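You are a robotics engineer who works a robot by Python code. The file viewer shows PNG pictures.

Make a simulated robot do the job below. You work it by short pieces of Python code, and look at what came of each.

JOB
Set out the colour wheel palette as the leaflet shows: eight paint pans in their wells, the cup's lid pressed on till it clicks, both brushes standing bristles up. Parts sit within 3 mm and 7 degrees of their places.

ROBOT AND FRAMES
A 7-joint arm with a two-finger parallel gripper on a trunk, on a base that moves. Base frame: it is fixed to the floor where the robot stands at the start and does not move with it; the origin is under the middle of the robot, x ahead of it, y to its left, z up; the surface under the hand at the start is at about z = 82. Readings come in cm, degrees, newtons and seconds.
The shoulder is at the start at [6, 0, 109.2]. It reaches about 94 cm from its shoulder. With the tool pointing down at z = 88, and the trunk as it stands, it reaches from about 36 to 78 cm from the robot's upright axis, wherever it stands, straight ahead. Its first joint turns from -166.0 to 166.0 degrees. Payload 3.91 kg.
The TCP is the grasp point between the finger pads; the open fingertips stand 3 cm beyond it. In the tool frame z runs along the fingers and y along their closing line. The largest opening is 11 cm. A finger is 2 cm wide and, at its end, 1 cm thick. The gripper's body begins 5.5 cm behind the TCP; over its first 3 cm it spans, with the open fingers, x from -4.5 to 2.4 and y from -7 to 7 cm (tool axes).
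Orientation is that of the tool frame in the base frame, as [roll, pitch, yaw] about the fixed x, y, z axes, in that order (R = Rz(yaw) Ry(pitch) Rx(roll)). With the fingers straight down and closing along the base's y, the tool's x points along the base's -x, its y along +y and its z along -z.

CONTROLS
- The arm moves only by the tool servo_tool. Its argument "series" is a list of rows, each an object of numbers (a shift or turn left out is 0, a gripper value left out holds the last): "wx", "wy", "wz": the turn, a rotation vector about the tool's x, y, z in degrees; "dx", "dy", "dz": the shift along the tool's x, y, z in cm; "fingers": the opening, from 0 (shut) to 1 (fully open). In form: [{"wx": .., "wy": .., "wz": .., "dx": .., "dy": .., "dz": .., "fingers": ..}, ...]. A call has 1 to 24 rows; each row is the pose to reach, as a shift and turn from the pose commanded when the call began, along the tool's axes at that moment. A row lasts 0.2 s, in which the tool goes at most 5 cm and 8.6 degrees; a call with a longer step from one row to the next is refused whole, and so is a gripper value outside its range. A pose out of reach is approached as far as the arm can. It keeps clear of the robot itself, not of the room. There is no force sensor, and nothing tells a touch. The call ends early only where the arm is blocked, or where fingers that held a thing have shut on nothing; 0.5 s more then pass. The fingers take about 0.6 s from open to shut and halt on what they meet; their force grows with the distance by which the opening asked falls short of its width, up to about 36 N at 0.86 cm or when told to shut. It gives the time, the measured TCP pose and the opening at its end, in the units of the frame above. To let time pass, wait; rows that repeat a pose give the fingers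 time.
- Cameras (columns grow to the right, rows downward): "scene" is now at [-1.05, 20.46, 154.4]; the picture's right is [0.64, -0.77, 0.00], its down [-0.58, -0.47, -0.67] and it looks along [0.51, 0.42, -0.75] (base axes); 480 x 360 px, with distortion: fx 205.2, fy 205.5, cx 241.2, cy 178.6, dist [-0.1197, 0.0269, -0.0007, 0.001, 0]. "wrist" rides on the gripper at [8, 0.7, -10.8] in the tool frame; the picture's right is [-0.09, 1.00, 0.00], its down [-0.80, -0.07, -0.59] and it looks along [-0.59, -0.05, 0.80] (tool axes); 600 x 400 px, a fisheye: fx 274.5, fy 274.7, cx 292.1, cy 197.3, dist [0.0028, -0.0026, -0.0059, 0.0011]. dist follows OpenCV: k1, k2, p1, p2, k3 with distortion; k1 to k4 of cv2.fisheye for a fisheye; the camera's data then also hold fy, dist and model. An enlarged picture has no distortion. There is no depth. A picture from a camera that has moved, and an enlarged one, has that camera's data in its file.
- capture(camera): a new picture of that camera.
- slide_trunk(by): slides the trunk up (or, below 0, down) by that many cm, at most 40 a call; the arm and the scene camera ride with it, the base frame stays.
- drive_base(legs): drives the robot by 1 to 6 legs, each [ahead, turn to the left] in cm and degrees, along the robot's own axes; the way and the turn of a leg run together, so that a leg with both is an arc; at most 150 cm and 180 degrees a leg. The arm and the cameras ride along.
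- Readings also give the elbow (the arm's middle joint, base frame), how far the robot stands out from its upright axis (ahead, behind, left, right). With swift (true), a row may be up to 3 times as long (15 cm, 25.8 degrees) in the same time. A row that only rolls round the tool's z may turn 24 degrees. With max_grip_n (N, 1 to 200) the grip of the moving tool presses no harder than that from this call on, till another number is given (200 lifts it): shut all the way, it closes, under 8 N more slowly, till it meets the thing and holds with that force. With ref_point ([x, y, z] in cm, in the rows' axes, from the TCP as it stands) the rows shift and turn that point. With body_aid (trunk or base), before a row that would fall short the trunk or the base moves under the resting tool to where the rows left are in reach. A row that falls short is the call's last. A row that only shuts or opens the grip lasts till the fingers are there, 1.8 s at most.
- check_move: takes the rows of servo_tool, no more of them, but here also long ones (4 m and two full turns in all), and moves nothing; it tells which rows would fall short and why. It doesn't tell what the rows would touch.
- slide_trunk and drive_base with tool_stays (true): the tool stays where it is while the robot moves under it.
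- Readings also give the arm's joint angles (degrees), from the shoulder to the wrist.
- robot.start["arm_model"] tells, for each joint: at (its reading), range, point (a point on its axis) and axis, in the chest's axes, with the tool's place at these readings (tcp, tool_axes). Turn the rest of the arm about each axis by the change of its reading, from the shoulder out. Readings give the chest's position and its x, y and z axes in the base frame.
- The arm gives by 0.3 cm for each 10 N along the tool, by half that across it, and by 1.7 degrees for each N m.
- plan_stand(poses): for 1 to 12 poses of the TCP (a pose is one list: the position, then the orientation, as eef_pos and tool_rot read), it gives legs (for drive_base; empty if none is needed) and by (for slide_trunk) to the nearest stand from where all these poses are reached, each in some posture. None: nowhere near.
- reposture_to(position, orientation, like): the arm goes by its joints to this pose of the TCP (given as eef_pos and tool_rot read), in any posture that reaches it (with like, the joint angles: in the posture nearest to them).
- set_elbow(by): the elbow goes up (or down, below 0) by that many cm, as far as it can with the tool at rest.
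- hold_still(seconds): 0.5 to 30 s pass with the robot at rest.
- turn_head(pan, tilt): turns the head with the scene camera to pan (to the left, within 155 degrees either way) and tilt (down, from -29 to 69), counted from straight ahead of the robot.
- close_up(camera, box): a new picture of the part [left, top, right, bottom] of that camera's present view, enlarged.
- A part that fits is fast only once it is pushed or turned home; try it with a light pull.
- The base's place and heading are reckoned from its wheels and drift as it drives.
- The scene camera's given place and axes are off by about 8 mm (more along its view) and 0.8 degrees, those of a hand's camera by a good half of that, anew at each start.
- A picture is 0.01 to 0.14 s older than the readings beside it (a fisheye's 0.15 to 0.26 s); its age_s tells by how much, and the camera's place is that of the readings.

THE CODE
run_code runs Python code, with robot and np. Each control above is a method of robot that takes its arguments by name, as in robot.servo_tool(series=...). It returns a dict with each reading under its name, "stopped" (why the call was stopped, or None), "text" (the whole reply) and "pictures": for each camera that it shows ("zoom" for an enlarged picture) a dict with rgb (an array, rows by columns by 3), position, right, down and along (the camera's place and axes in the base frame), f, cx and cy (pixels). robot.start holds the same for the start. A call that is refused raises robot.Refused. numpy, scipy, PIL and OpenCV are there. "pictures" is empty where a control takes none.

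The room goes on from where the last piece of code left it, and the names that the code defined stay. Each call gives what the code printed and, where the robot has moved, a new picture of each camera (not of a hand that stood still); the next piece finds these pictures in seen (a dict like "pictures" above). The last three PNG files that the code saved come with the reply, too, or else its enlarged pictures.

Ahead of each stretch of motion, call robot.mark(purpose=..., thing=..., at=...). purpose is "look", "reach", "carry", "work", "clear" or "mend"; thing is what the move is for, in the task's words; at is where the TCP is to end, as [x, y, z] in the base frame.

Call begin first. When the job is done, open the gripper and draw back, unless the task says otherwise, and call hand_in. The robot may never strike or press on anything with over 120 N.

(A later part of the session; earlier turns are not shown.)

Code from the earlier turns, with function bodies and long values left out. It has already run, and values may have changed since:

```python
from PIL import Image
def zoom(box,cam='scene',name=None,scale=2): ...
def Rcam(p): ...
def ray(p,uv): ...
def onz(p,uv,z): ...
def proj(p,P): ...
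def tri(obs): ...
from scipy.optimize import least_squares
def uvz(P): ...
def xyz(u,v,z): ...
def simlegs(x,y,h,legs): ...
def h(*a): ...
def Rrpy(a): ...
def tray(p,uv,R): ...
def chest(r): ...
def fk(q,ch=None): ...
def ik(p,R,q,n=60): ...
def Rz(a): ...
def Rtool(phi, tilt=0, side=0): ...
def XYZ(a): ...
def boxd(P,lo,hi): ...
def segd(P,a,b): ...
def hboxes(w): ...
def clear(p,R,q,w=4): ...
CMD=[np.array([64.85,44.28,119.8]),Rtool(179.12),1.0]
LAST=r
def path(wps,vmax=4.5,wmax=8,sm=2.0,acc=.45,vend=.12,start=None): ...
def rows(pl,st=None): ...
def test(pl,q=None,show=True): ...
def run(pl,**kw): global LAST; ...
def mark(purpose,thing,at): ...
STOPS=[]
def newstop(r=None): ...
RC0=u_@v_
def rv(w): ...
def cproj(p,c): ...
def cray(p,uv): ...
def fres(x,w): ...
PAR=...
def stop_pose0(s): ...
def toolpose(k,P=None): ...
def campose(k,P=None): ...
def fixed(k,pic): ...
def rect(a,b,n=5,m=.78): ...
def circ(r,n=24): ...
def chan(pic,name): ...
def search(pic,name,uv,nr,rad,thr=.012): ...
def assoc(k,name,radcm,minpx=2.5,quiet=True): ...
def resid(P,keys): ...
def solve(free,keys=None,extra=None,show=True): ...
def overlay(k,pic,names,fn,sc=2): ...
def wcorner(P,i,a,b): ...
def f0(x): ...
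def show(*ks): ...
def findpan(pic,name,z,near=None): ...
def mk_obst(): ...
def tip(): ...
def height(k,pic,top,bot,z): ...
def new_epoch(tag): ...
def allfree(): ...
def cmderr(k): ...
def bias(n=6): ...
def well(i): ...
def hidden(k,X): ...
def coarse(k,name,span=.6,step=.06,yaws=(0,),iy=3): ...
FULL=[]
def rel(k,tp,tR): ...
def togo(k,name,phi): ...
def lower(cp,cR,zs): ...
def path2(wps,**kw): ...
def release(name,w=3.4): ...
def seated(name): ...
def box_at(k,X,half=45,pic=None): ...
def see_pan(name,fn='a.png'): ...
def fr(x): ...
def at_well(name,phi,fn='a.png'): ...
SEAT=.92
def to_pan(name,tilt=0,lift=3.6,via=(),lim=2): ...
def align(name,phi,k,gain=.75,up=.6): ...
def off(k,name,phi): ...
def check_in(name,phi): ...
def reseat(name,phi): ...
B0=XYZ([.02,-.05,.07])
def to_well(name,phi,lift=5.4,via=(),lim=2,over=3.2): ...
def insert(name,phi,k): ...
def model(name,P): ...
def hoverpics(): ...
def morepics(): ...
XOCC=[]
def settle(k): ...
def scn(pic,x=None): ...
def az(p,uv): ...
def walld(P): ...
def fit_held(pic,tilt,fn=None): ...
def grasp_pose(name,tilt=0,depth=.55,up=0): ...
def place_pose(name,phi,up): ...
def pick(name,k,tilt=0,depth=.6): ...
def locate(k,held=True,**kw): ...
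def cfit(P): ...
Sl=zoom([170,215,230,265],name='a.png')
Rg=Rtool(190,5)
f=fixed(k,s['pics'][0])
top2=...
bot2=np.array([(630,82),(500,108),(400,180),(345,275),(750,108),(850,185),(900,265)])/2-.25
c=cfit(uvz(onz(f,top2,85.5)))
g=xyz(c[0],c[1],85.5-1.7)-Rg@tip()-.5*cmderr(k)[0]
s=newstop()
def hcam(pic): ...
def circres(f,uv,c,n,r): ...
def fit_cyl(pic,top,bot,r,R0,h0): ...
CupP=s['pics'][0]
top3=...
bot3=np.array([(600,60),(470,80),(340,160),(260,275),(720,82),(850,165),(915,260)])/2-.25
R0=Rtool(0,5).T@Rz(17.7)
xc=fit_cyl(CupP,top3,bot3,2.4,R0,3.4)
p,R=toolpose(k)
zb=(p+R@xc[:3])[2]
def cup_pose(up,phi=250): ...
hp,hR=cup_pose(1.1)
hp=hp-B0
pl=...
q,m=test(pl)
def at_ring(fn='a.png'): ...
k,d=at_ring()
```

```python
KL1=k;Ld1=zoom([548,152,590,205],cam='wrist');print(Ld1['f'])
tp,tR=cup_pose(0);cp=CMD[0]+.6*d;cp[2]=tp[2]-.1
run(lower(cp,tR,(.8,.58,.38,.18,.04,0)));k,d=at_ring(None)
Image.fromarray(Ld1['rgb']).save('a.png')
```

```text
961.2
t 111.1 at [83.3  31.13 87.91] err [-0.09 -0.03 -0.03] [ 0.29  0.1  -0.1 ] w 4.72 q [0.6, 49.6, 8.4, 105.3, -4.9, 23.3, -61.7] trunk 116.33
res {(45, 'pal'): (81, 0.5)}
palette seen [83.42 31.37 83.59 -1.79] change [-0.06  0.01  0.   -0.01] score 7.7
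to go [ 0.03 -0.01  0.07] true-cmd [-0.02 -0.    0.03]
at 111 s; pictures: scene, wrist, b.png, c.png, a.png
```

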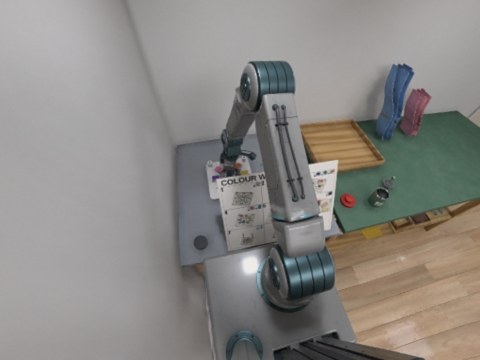

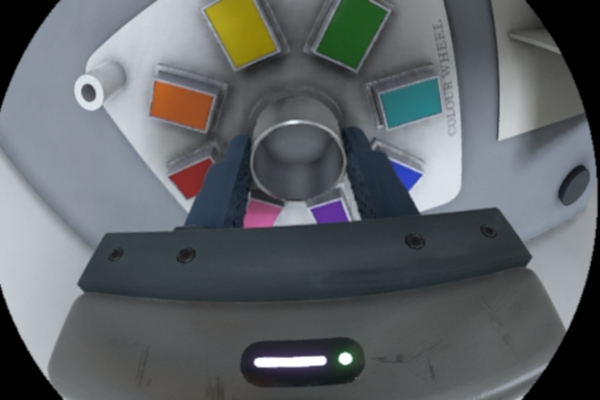

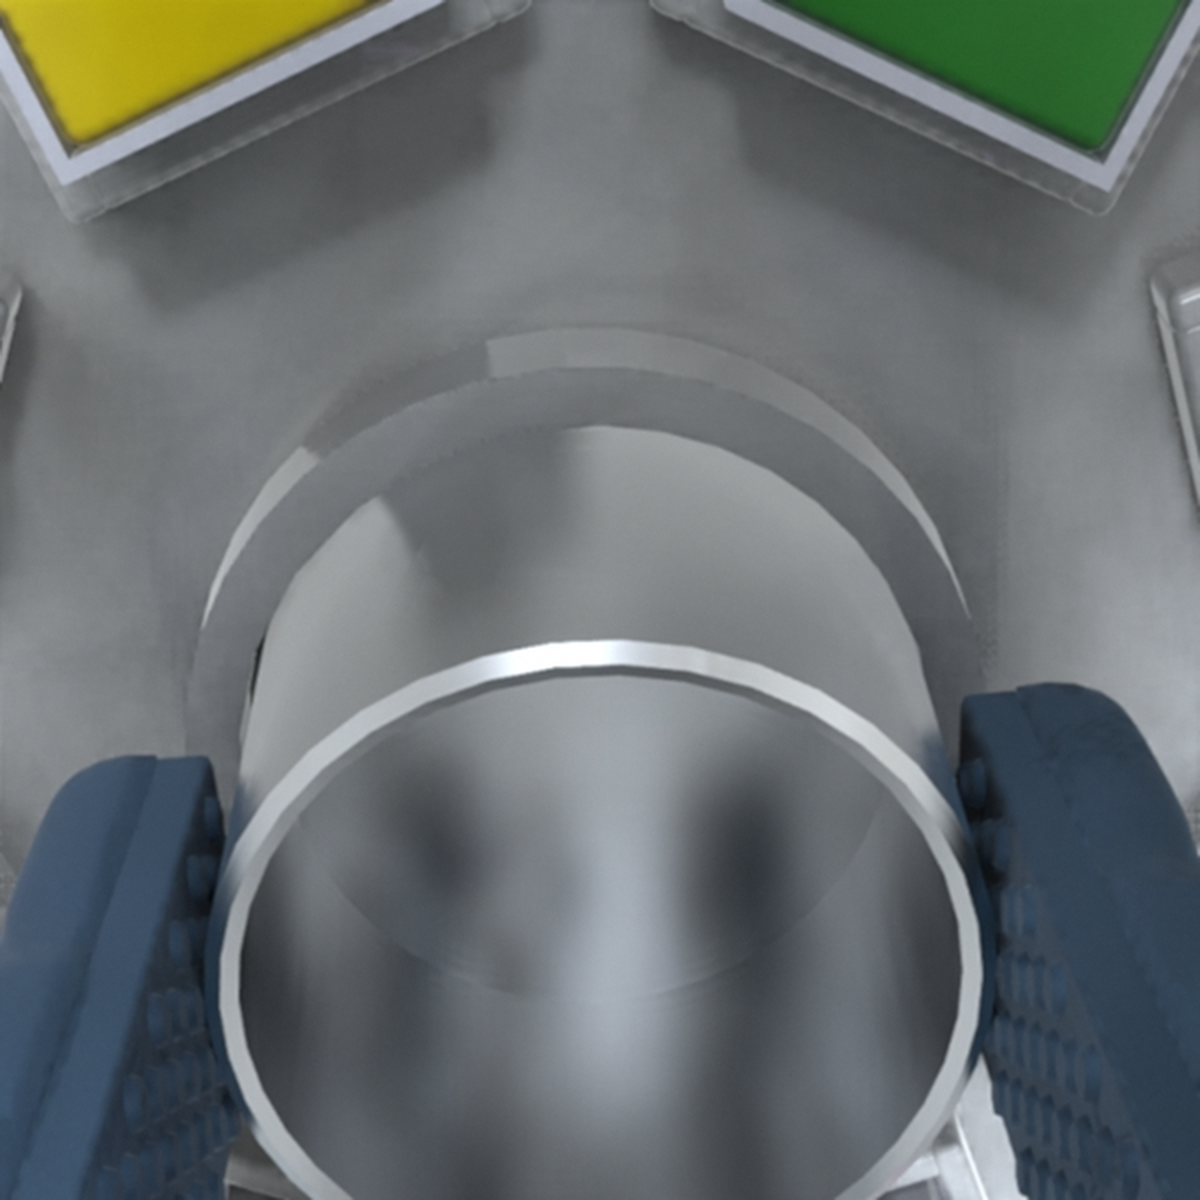

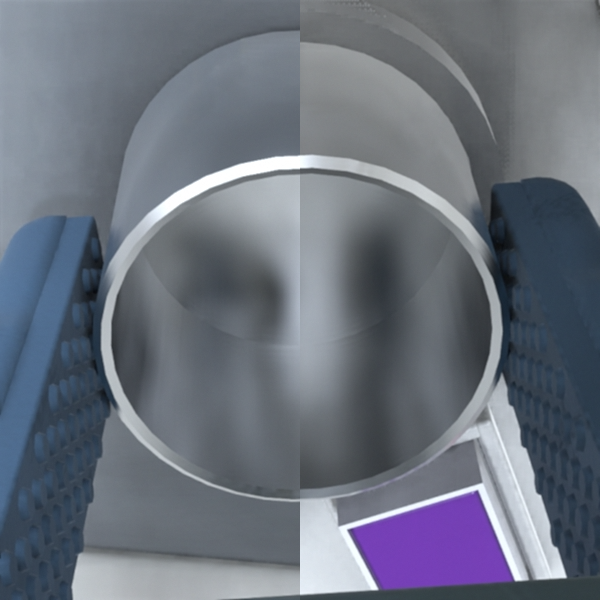

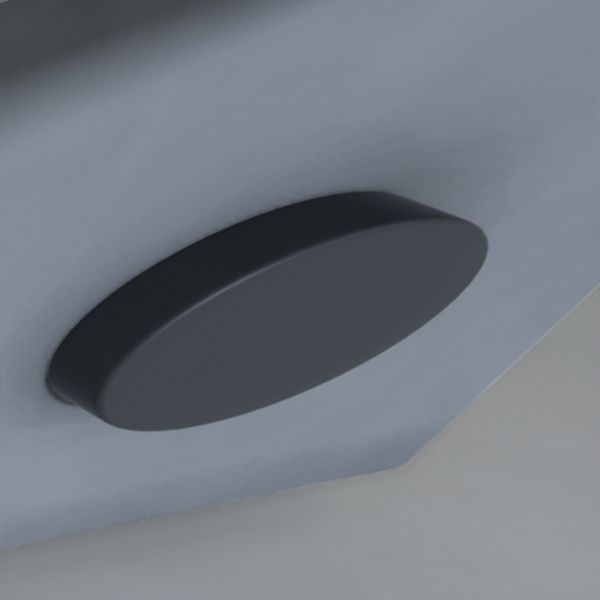

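```python
release('cup',6.7);k,d=at_ring(None)
f=fixed(KL1,Ld1)
lt=np.array([(100,410),(115,368),(170,320),(250,272),(340,236),(420,218),(470,222),(489,245),(470,285),(400,340),(300,395),(200,426),(140,432)],float);lb=np.array([(46,382),(62,342),(120,288),(200,240),(290,204),(370,190)],float)
for z in (81.95,82.2): print('bot',z,cfit(uvz(onz(f,lb,z))))
ls=np.array([(500,282),(440,305),(400,385),(420,445),(485,475),(560,440),(591,370),(570,310)])/2-.25
for z in (83.,83.2,83.4): print('top',z,cfit(uvz(onz(f,lt,z))),cfit(uvz(onz(scn(Sl),ls,z))))
for zz in (94,96,98): print('plate corner',uvz(onz(scn(Sl),h(535,612),zz)))
for phi,tl in ((345,0),(358,0),(358,-6),(358,6)):
    Rg=Rtool(phi,tl);g=xyz(55.6,48.7,82.3)-Rg@tip()
    pl=path2([(CMD[0]+[0,0,4.2],),(xyz(75,47,92),Rtool(320,tl)),(xyz(64,48.6,90.5),Rg),(g+[0,0,3],Rg)],sm=4)
    q,m=test(pl);test([[g,Rg,6.7/11]],q);print(robot.check_move(series=rows(pl[1::2]+[[g,Rg,.6]]))['text'])
```

```text
t 111.7 at [83.25 31.13 87.86] err [-0.14 -0.03 -0.08] [ 0.09  0.1  -0.1 ] w 6.72 q [0.7, 49.7, 8.5, 105.2, -4.9, 23.5, -61.8] trunk 116.33
res {(46, 'pal'): (88, 0.68)}
palette seen [83.51 31.36 83.64 -1.76] change [ 0.04 -0.    0.06  0.01] score 5.6
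to go [ 0.15 -0.02  0.21] true-cmd [-0.14  0.01 -0.1 ]
bot 81.95 [55.52 48.96  2.8   0.01]
bot 82.2 [55.89 48.6   2.76  0.01]
top 83.0 [55.58 48.89  2.76  0.02] [55.65 48.82  2.7   0.02]
top 83.2 [55.9  48.58  2.72  0.02] [55.58 48.79  2.7   0.02]
top 83.4 [56.22 48.26  2.69  0.02] [55.5  48.77  2.69  0.02]
plate corner [45.91 47.22 94.  ]
plate corner [45.34 46.98 96.  ]
plate corner [44.77 46.75 98.  ]
19 rows; clear {'fing': 4.9, 'body': 3.2, 'cam': 4.7, 'wall': 3.1, 'wrist': 5.1, 'fore': 4.7, 'upper': 18.6, 'wallarm': 4.9} ikerr 0.01 q [-43.07  39.09   4.54 137.8  -41.91   4.3  -77.43]
1 rows; clear {'fing': 4.9, 'body': 3.1, 'cam': 5.1, 'wall': 3.3, 'wrist': 5.4, 'fore': 6.8, 'upper': 23.4, 'wallarm': 4.5} ikerr 0.00 q [-48.32  44.46  -1.12 136.38 -42.52  -1.14 -75.81]
every row is in reach
20 rows; clear {'fing': 5.0, 'body': 3.6, 'cam': 6.7, 'wall': 3.5, 'wrist': 5.0, 'fore': 4.7, 'upper': 18.6, 'wallarm': 4.9} ikerr 0.01 q [-42.05  39.14   5.65 137.8  -48.27   4.79 -84.25]
1 rows; clear {'fing': 5.0, 'body': 3.6, 'cam': 6.7, 'wall': 4.2, 'wrist': 5.4, 'fore': 6.8, 'upper': 23.4, 'wallarm': 4.4} ikerr 0.00 q [-48.6   44.46  -1.41 136.38 -49.31  -1.29 -81.96]
every row is in reach
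21 rows; clear {'fing': 5.0, 'body': 3.6, 'cam': 6.7, 'wall': 3.0, 'wrist': 5.2, 'fore': 5.0, 'upper': 18.6, 'wallarm': 3.1} ikerr 0.01 q [-62.99  39.71 -13.19 140.43 -50.3   -4.57 -75.51]
1 rows; clear {'fing': 5.0, 'body': 3.6, 'cam': 6.7, 'wall': 4.2, 'wrist': 5.8, 'fore': 8.2, 'upper': 24.9, 'wallarm': 0.6} ikerr 0.01 q [-68.02  46.47 -18.19 138.94 -47.99 -10.86 -75.49]
every row is in reach
20 rows; clear {'fing': 5.0, 'body': 3.6, 'cam': 6.7, 'wall': 3.7, 'wrist': 5.0, 'fore': 4.5, 'upper': 18.6, 'wallarm': 4.9} ikerr 0.01 q [-26.51  41.76  19.44 134.84 -42.86  12.91 -94.62]
1 rows; clear {'fing': 5.0, 'body': 3.6, 'cam': 6.7, 'wall': 4.2, 'wrist': 5.2, 'fore': 5.7, 'upper': 21.2, 'wallarm': 5.0} ikerr 0.00 q [-31.52  46.11  13.67 133.45 -45.37   8.11 -92.07]
every row is in reach
at 112 s; pictures: scene, wrist, b.png, c.png
```

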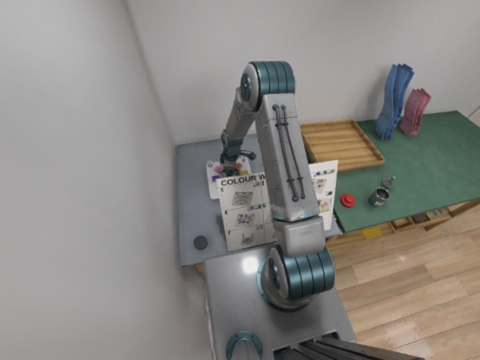

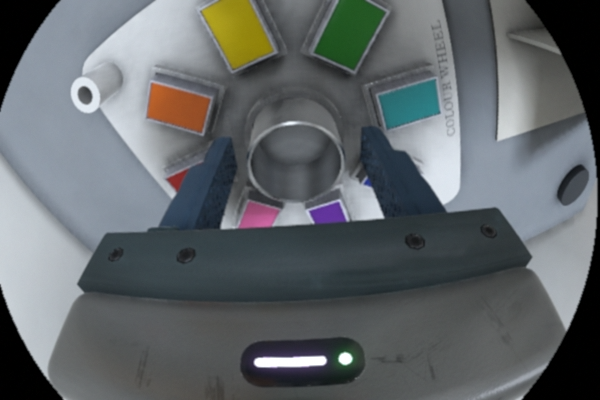

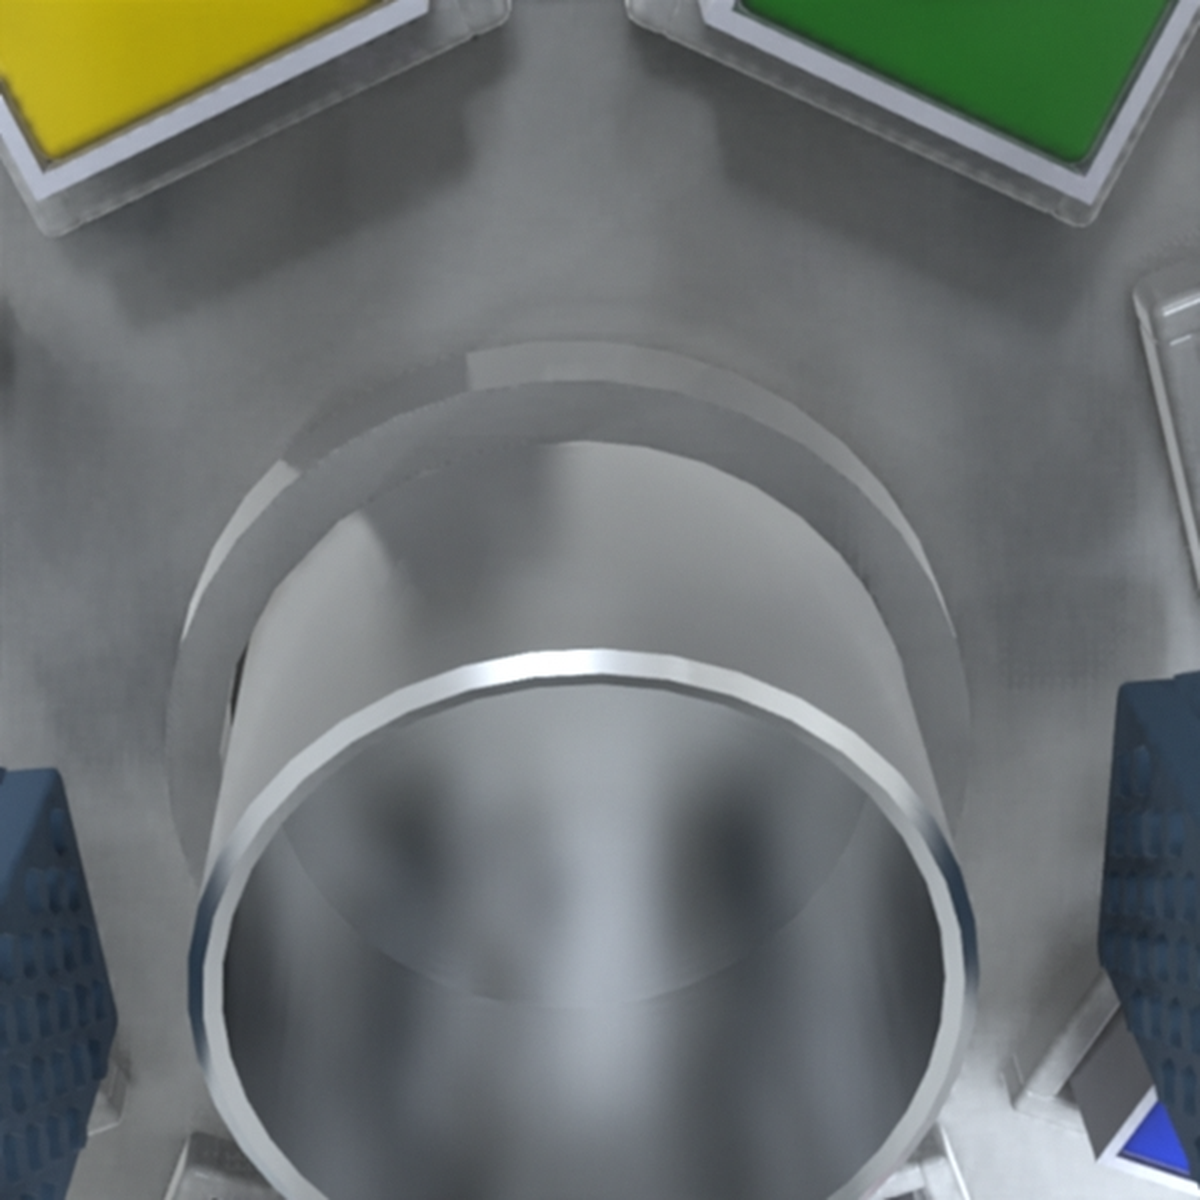

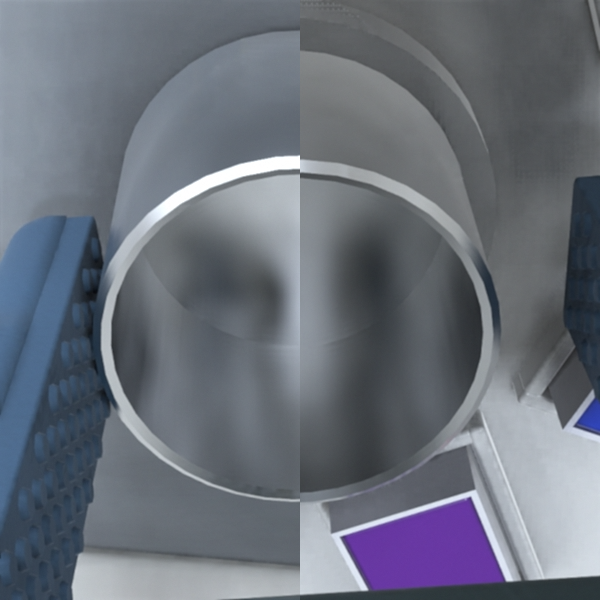

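```python
KCUP=k;CupIn=STOPS[k]['cp']
Rg=Rtool(357,6);g=xyz(55.63,48.83,82.25)-Rg@tip()
pl=path2([(CMD[0]+[0,0,4.6],),(xyz(75,47,92),Rtool(320,6)),(xyz(64,48.6,90.5),Rg),(g+[0,0,2.6],Rg)],sm=3)
q,m=test(pl);print([uvz(x[0]) for x in pl[:4]])
assert min(m.values())>3
mark('reach',"cup's lid",g);run(pl);print(LAST['stands out'],uvz(LAST['elbow']))
s=newstop();k=len(STOPS)-1;s['pics']=[zoom([230,65,365,200],cam='wrist',name='a.png')]
zoom([150,180,250,270],name='b.png');
```

```text
20 rows; clear {'fing': 5.1, 'body': 3.6, 'cam': 6.7, 'wall': 3.7, 'wrist': 5.0, 'fore': 4.5, 'upper': 18.7, 'wallarm': 4.9} ikerr 0.01 q [-27.44  42.41  18.47 134.52 -42.72  12.12 -93.71]
[array([83.38, 31.16, 89.33]), array([83.24, 31.44, 92.02]), array([82.4 , 33.01, 92.47]), array([81.46, 34.81, 92.41])]
t 116.0 at [56.02 48.8  87.77] err [ 0.07 -0.02 -0.06] [-0.1  0.1  0. ] w 6.72 q [-27.3, 42.4, 18.5, 134.5, -43.0, 12.3, -93.5] trunk 116.24
[40.1, 25.4, 29.7, 25.8] [ 58.11  38.81 142.08]
at 116 s; pictures: scene, wrist, a.png, b.png
```

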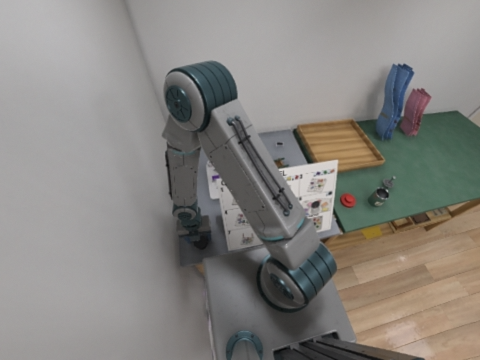

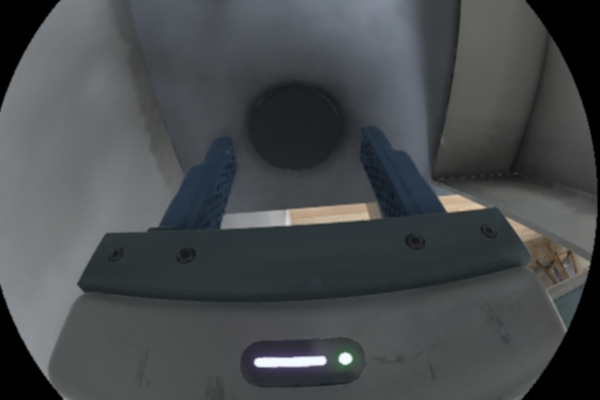

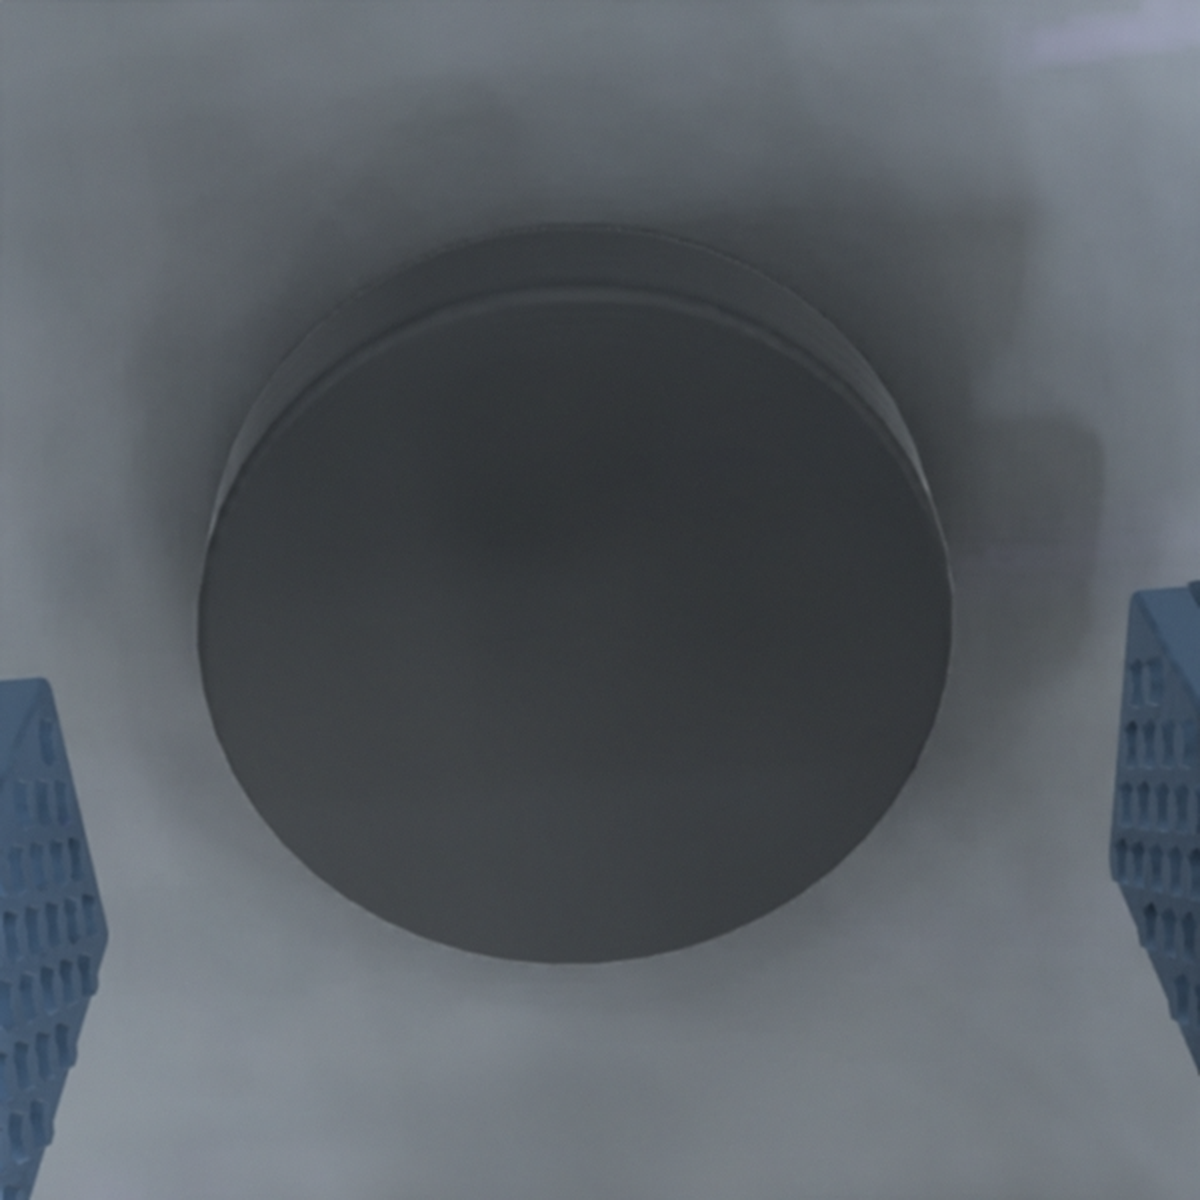

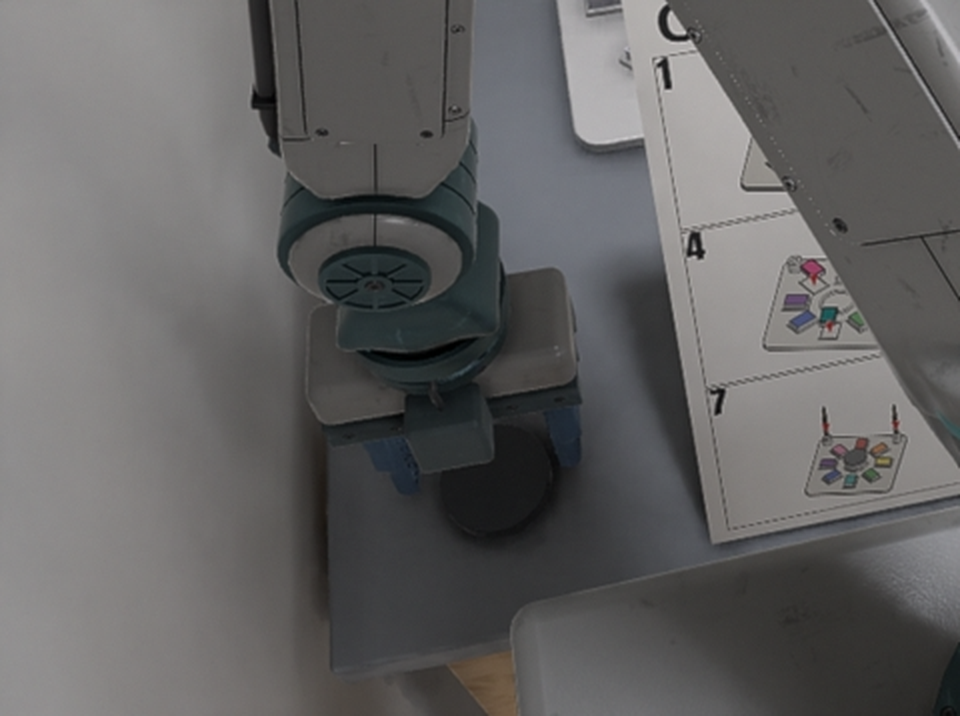

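```python
f=fixed(k,s['pics'][0])
t_=np.array([(197,630),(215,740),(280,850),(400,930),(565,964),(740,927),(870,840),(935,725),(953,610),(570,283),(400,325),(750,318)])/2-.25
b_=np.array([(580,222),(450,244),(340,305),(260,395),(700,245),(800,300),(880,385)])/2-.25
for z in (81.8,81.95,82.1): print('bot',z,cfit(uvz(onz(f,b_,z))))
for z in (82.8,83.,83.2): print('top',z,cfit(uvz(onz(f,t_,z))))
c=cfit(uvz(onz(f,t_,83.0)))
g=xyz(c[0],c[1],82.25)-Rg@tip()-.5*cmderr(k)[0]
mark('reach',"cup's lid",g);run(path([(g,Rg)],vmax=2.2)+[[g,Rg,0.]],max_grip_n=30)
s=newstop();k=len(STOPS)-1;LidP=zoom([230,75,365,210],cam='wrist',name='a.png');s['pics']=[LidP];KLID=k
```

```text
bot 81.8 [55.4  48.95  2.72  0.  ]
bot 81.95 [55.48 48.94  2.7   0.  ]
bot 82.1 [55.56 48.94  2.67  0.  ]
top 82.8 [55.3  48.95  2.79  0.01]
top 83.0 [55.41 48.94  2.75  0.01]
top 83.2 [55.53 48.93  2.72  0.01]
t 117.8 at [55.8  48.95 85.27] err [0.07 0.02 0.03] [-0.2  0.1  0. ] w 5.33 q [-32.1, 46.0, 13.6, 133.4, -44.7, 8.2, -91.2] trunk 116.24
at 118 s; pictures: scene, wrist, a.png
```

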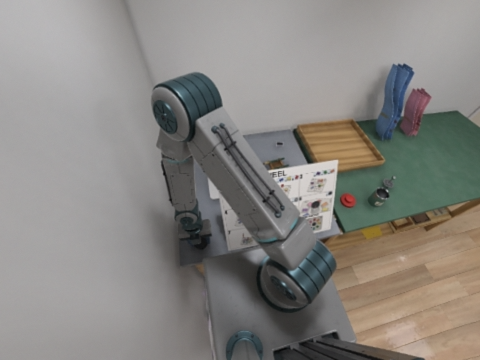

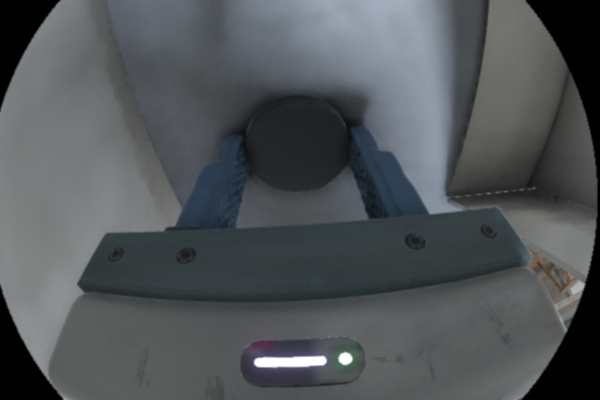

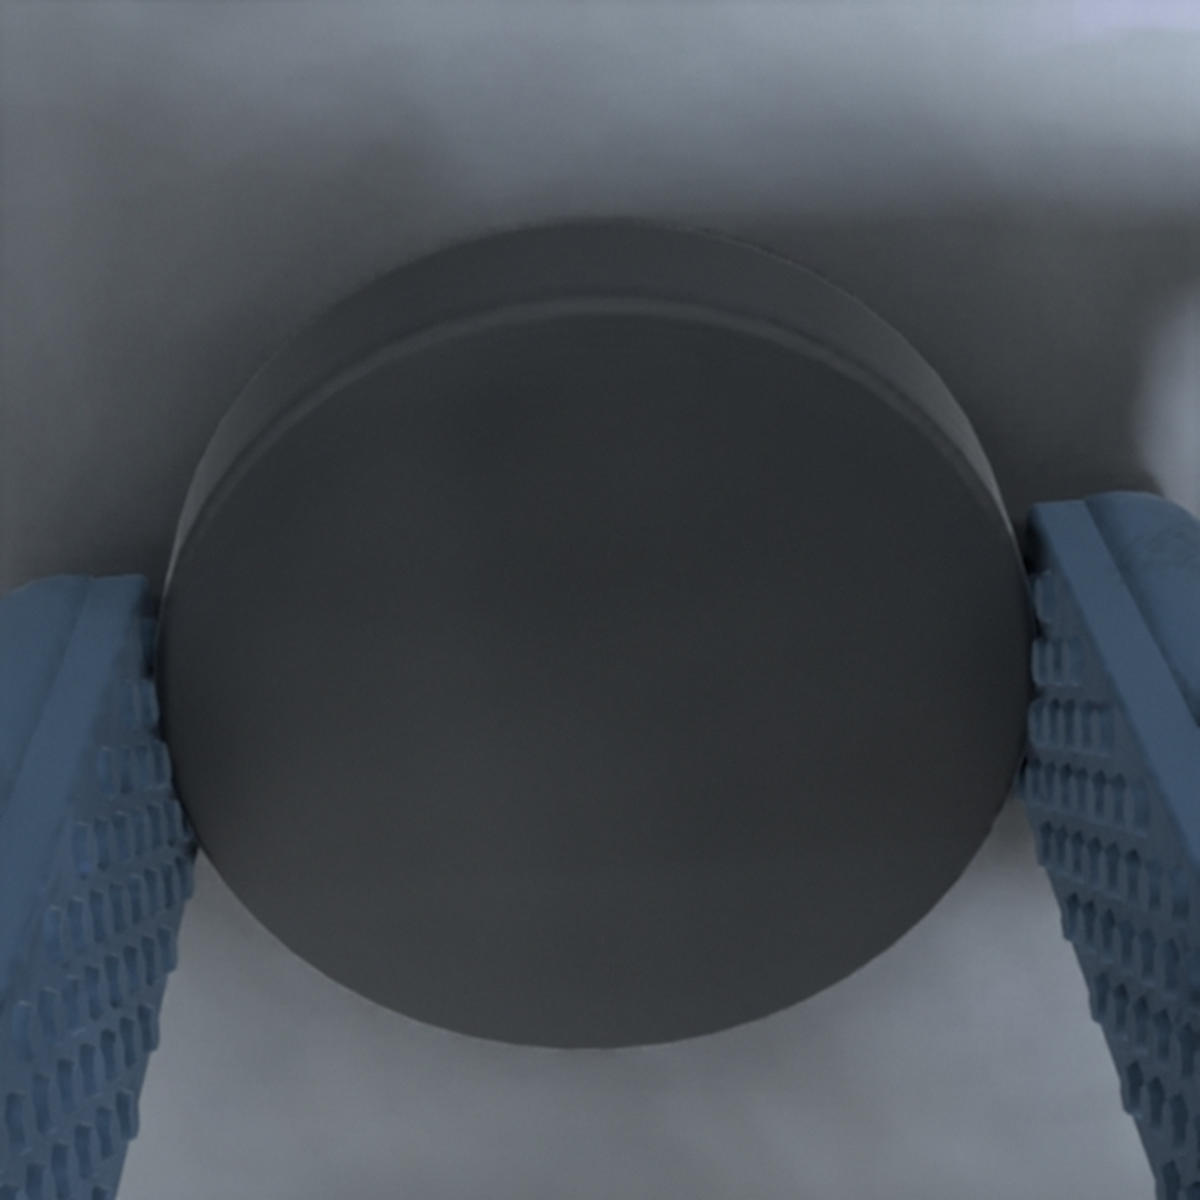

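```python
t4=np.array([(157,690),(200,850),(290,950),(420,1022),(585,1050),(760,1020),(900,945),(990,830),(1034,650),(600,296),(400,340),(800,332)])/2-.25
b4=np.array([(600,220),(450,243),(330,305),(230,410),(750,245),(850,297),(940,385)])/2-.25
R0=Rtool(0,6).T@Rz(17.7);xl=fit_cyl(LidP,t4,b4,2.72,R0,1.15)
p,R=toolpose(k);print('lid bottom on table',uvz(p+R@xl[:3]))
topIn=np.array([(590,647),(440,675),(300,765),(205,890),(188,980),(215,1100),(740,663),(870,735),(955,850),(979,960),(950,1080)])/2-.25
f=fixed(KCUP,STOPS[KCUP]['rp'])
for z in (86.7,86.8,86.9): print('cup top',z,cfit(uvz(onz(f,topIn,z))),PAR['pal'][:2])
CUPT=np.r_[cfit(uvz(onz(f,topIn,86.8)))[:2]-PAR['pal'][:2],86.85-PAR['pal'][2]]
def lid_pose(up,phi=277):
    u,v,z=PAR['pal'][:3]+CUPT;R=Rtool(phi,6);return xyz(u,v,z+up)-R@xl[:3],R
hp,hR=lid_pose(.7);hp=hp-B0*.5
pl=path([(CMD[0]+XYZ([.5,0,2.6]),),(xyz(65,48.6,90.5),),(xyz(76,45,93),Rtool(318,6)),(hp+XYZ([-1,2,2.6]),hR),(hp+[0,0,1.9],),(hp+[0,0,1.1],)],sm=2.2,vend=.22)+lower(hp,hR,(.5,.15,0));q,m=test(pl)
assert min(m.values())>3
mark('carry',"cup's lid",lid_pose(-.9)[0]);run(pl)
def at_cup(fn='a.png'):
    s,k=hoverpics();s['occ']=[([-2.9,-2.8,1.8],[2.8,2.8,3.5])]
    XOCC[:]=[(xyz(*PAR['pal'][:3]),Rz(17.7+a),[-2.3,-1.0,-.5],[2.3,1.0,3.3]) for a in (0,45,90,135)]
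    locate(k,held=False,fn=fn);settle(k);d=lid_pose(0)[0]-toolpose(k)[0];print('to rim',uvz(d),'true-cmd',uvz(cmderr(k)[0]))
    s['cp']=zoom([230,75,365,210],cam='wrist');s['rp']=zoom([230,50,365,185],cam='wrist',name='b.png')
    Image.fromarray(np.hstack([LidP['rgb'][:,:300],s['cp']['rgb'][:,300:]])).save('c.png');return k,d
k,d=at_cup()
```

```text
bottom centre [ 0.16 -0.    3.33] rot [-0.27 -0.69] h 1.0705412300986872 res 0.02953741755015571
lid bottom on table [55.54 48.98 81.99]
cup top 86.7 [83.4  31.32  2.39  0.02] [83.47 31.37]
cup top 86.8 [83.38 31.25  2.37  0.02] [83.47 31.37]
cup top 86.9 [83.35 31.19  2.34  0.02] [83.47 31.37]
19 rows; clear {'fing': 7.4, 'body': 3.7, 'cam': 6.8, 'wall': 3.9, 'wrist': 4.9, 'fore': 4.4, 'upper': 18.8, 'wallarm': 4.8} ikerr 0.01 q [  8.49  48.01  18.1  104.1  -14.61  30.57 -81.28]
t 121.9 at [83.37 31.07 90.97] err [-0.01 -0.02  0.12] [ 0.1 -0.1  0. ] w 5.33 q [8.1, 47.8, 17.6, 104.2, -13.7, 30.6, -82.0] trunk 116.27
res {(49, 'pal'): (98, 0.54)}
palette seen [83.44 31.4  83.58 -1.78] change [-0.03  0.04 -0.02  0.  ] score 5.9
to rim [ 0.07 -0.06 -0.75] true-cmd [-0.07  0.04  0.08]
at 122 s; pictures: scene, wrist, a.png, b.png, c.png
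```

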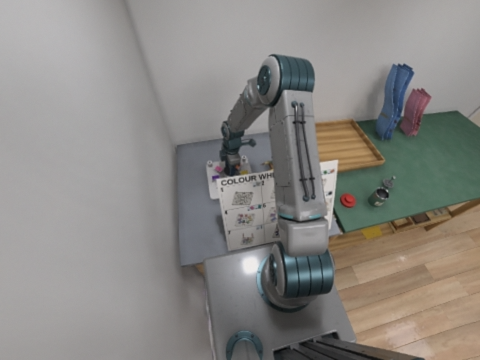

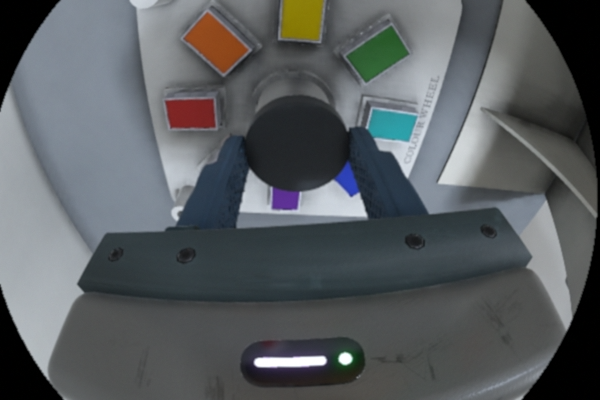

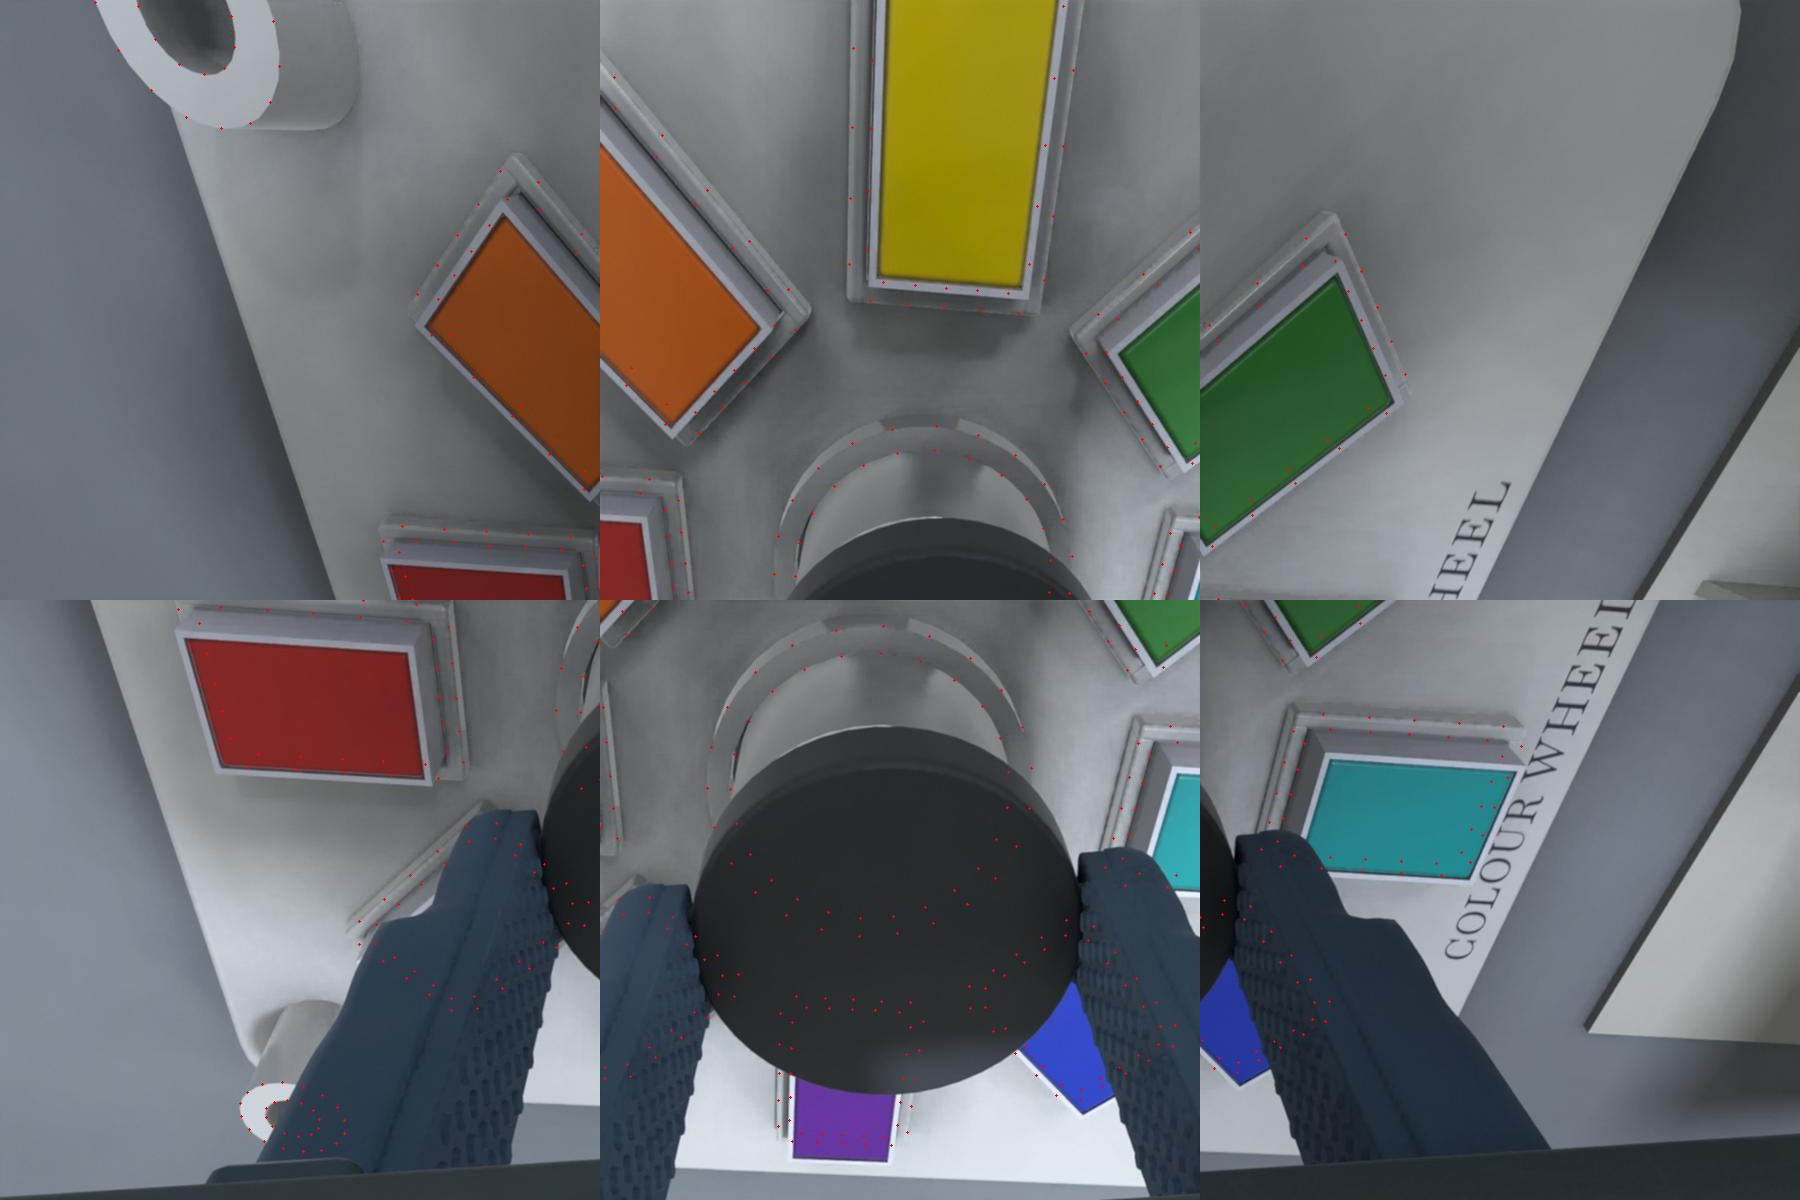

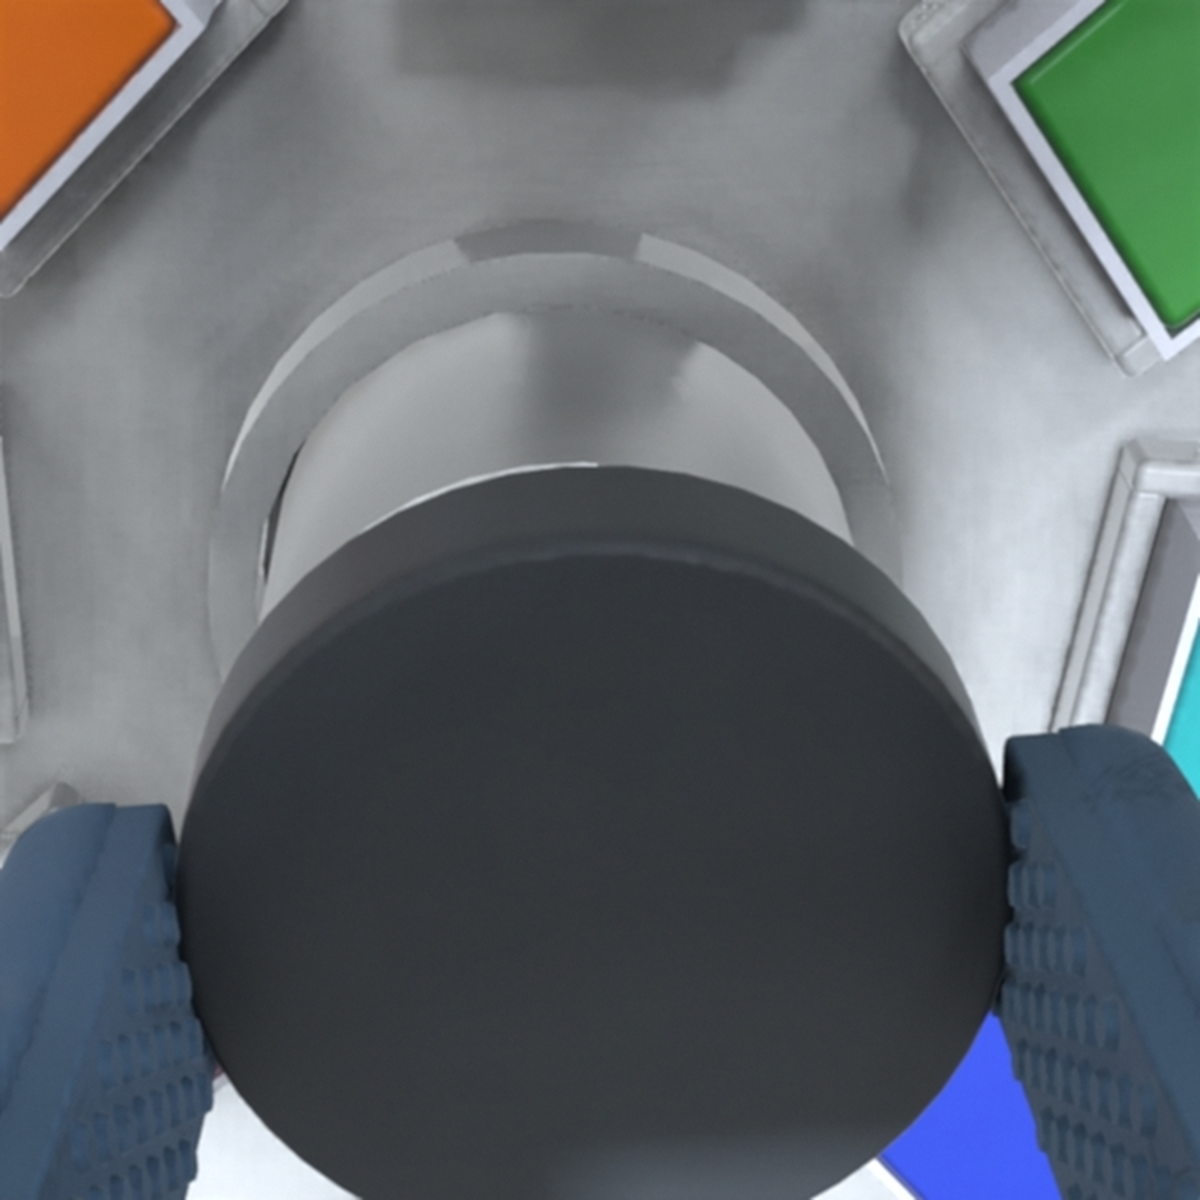

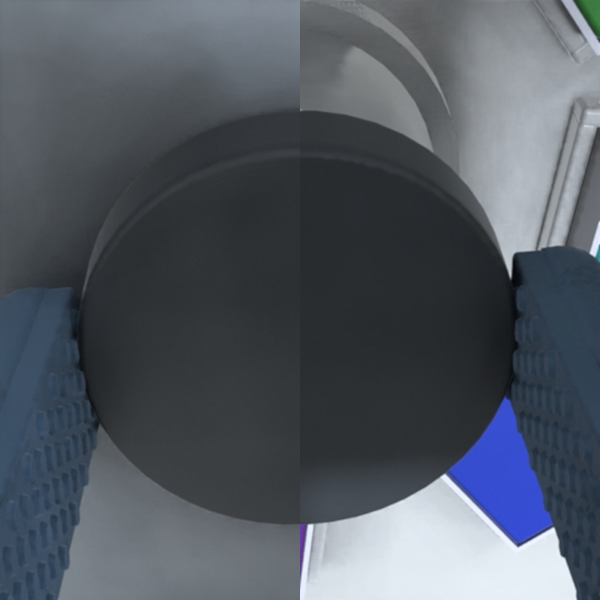

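```python
CUPT=np.array([-.06,-.05,86.75-PAR['pal'][2]])
f=fixed(k,STOPS[k]['rp']);P=uvz(onz(f,np.array([(590,463),(480,476),(370,526)])/2-.25,86.68));print(np.linalg.norm(P[:,:2]-PAR['pal'][:2]-CUPT[:2],axis=1))
tp,tR=lid_pose(0);d=tp-toolpose(k)[0];print(uvz(d))
cp=CMD[0]+.6*d;cp[2]=tp[2]-.05
run(lower(cp,tR,(.5,.22,0,-.25,-.5,-.68,-.75)),max_grip_n=36);k,d=at_cup(None)
```

```text
[2.38 2.37 2.38]
[ 0.1  -0.   -0.84]
t 123.6 at [83.41 31.1  89.47] err [-0.03  0.01  0.19] [ 0.1 -0.1  0. ] w 5.35 q [7.7, 49.7, 17.0, 103.5, -14.2, 29.3, -81.8] trunk 116.26
res {(50, 'pal'): (89, 0.92)}
palette seen [83.44 31.39 83.63 -1.83] change [-0.01  0.02  0.04 -0.03] score 5.2
to rim [0.02 0.01 0.71] true-cmd [-0.05  0.04  0.09]
at 124 s; pictures: scene, wrist, b.png, c.png
```

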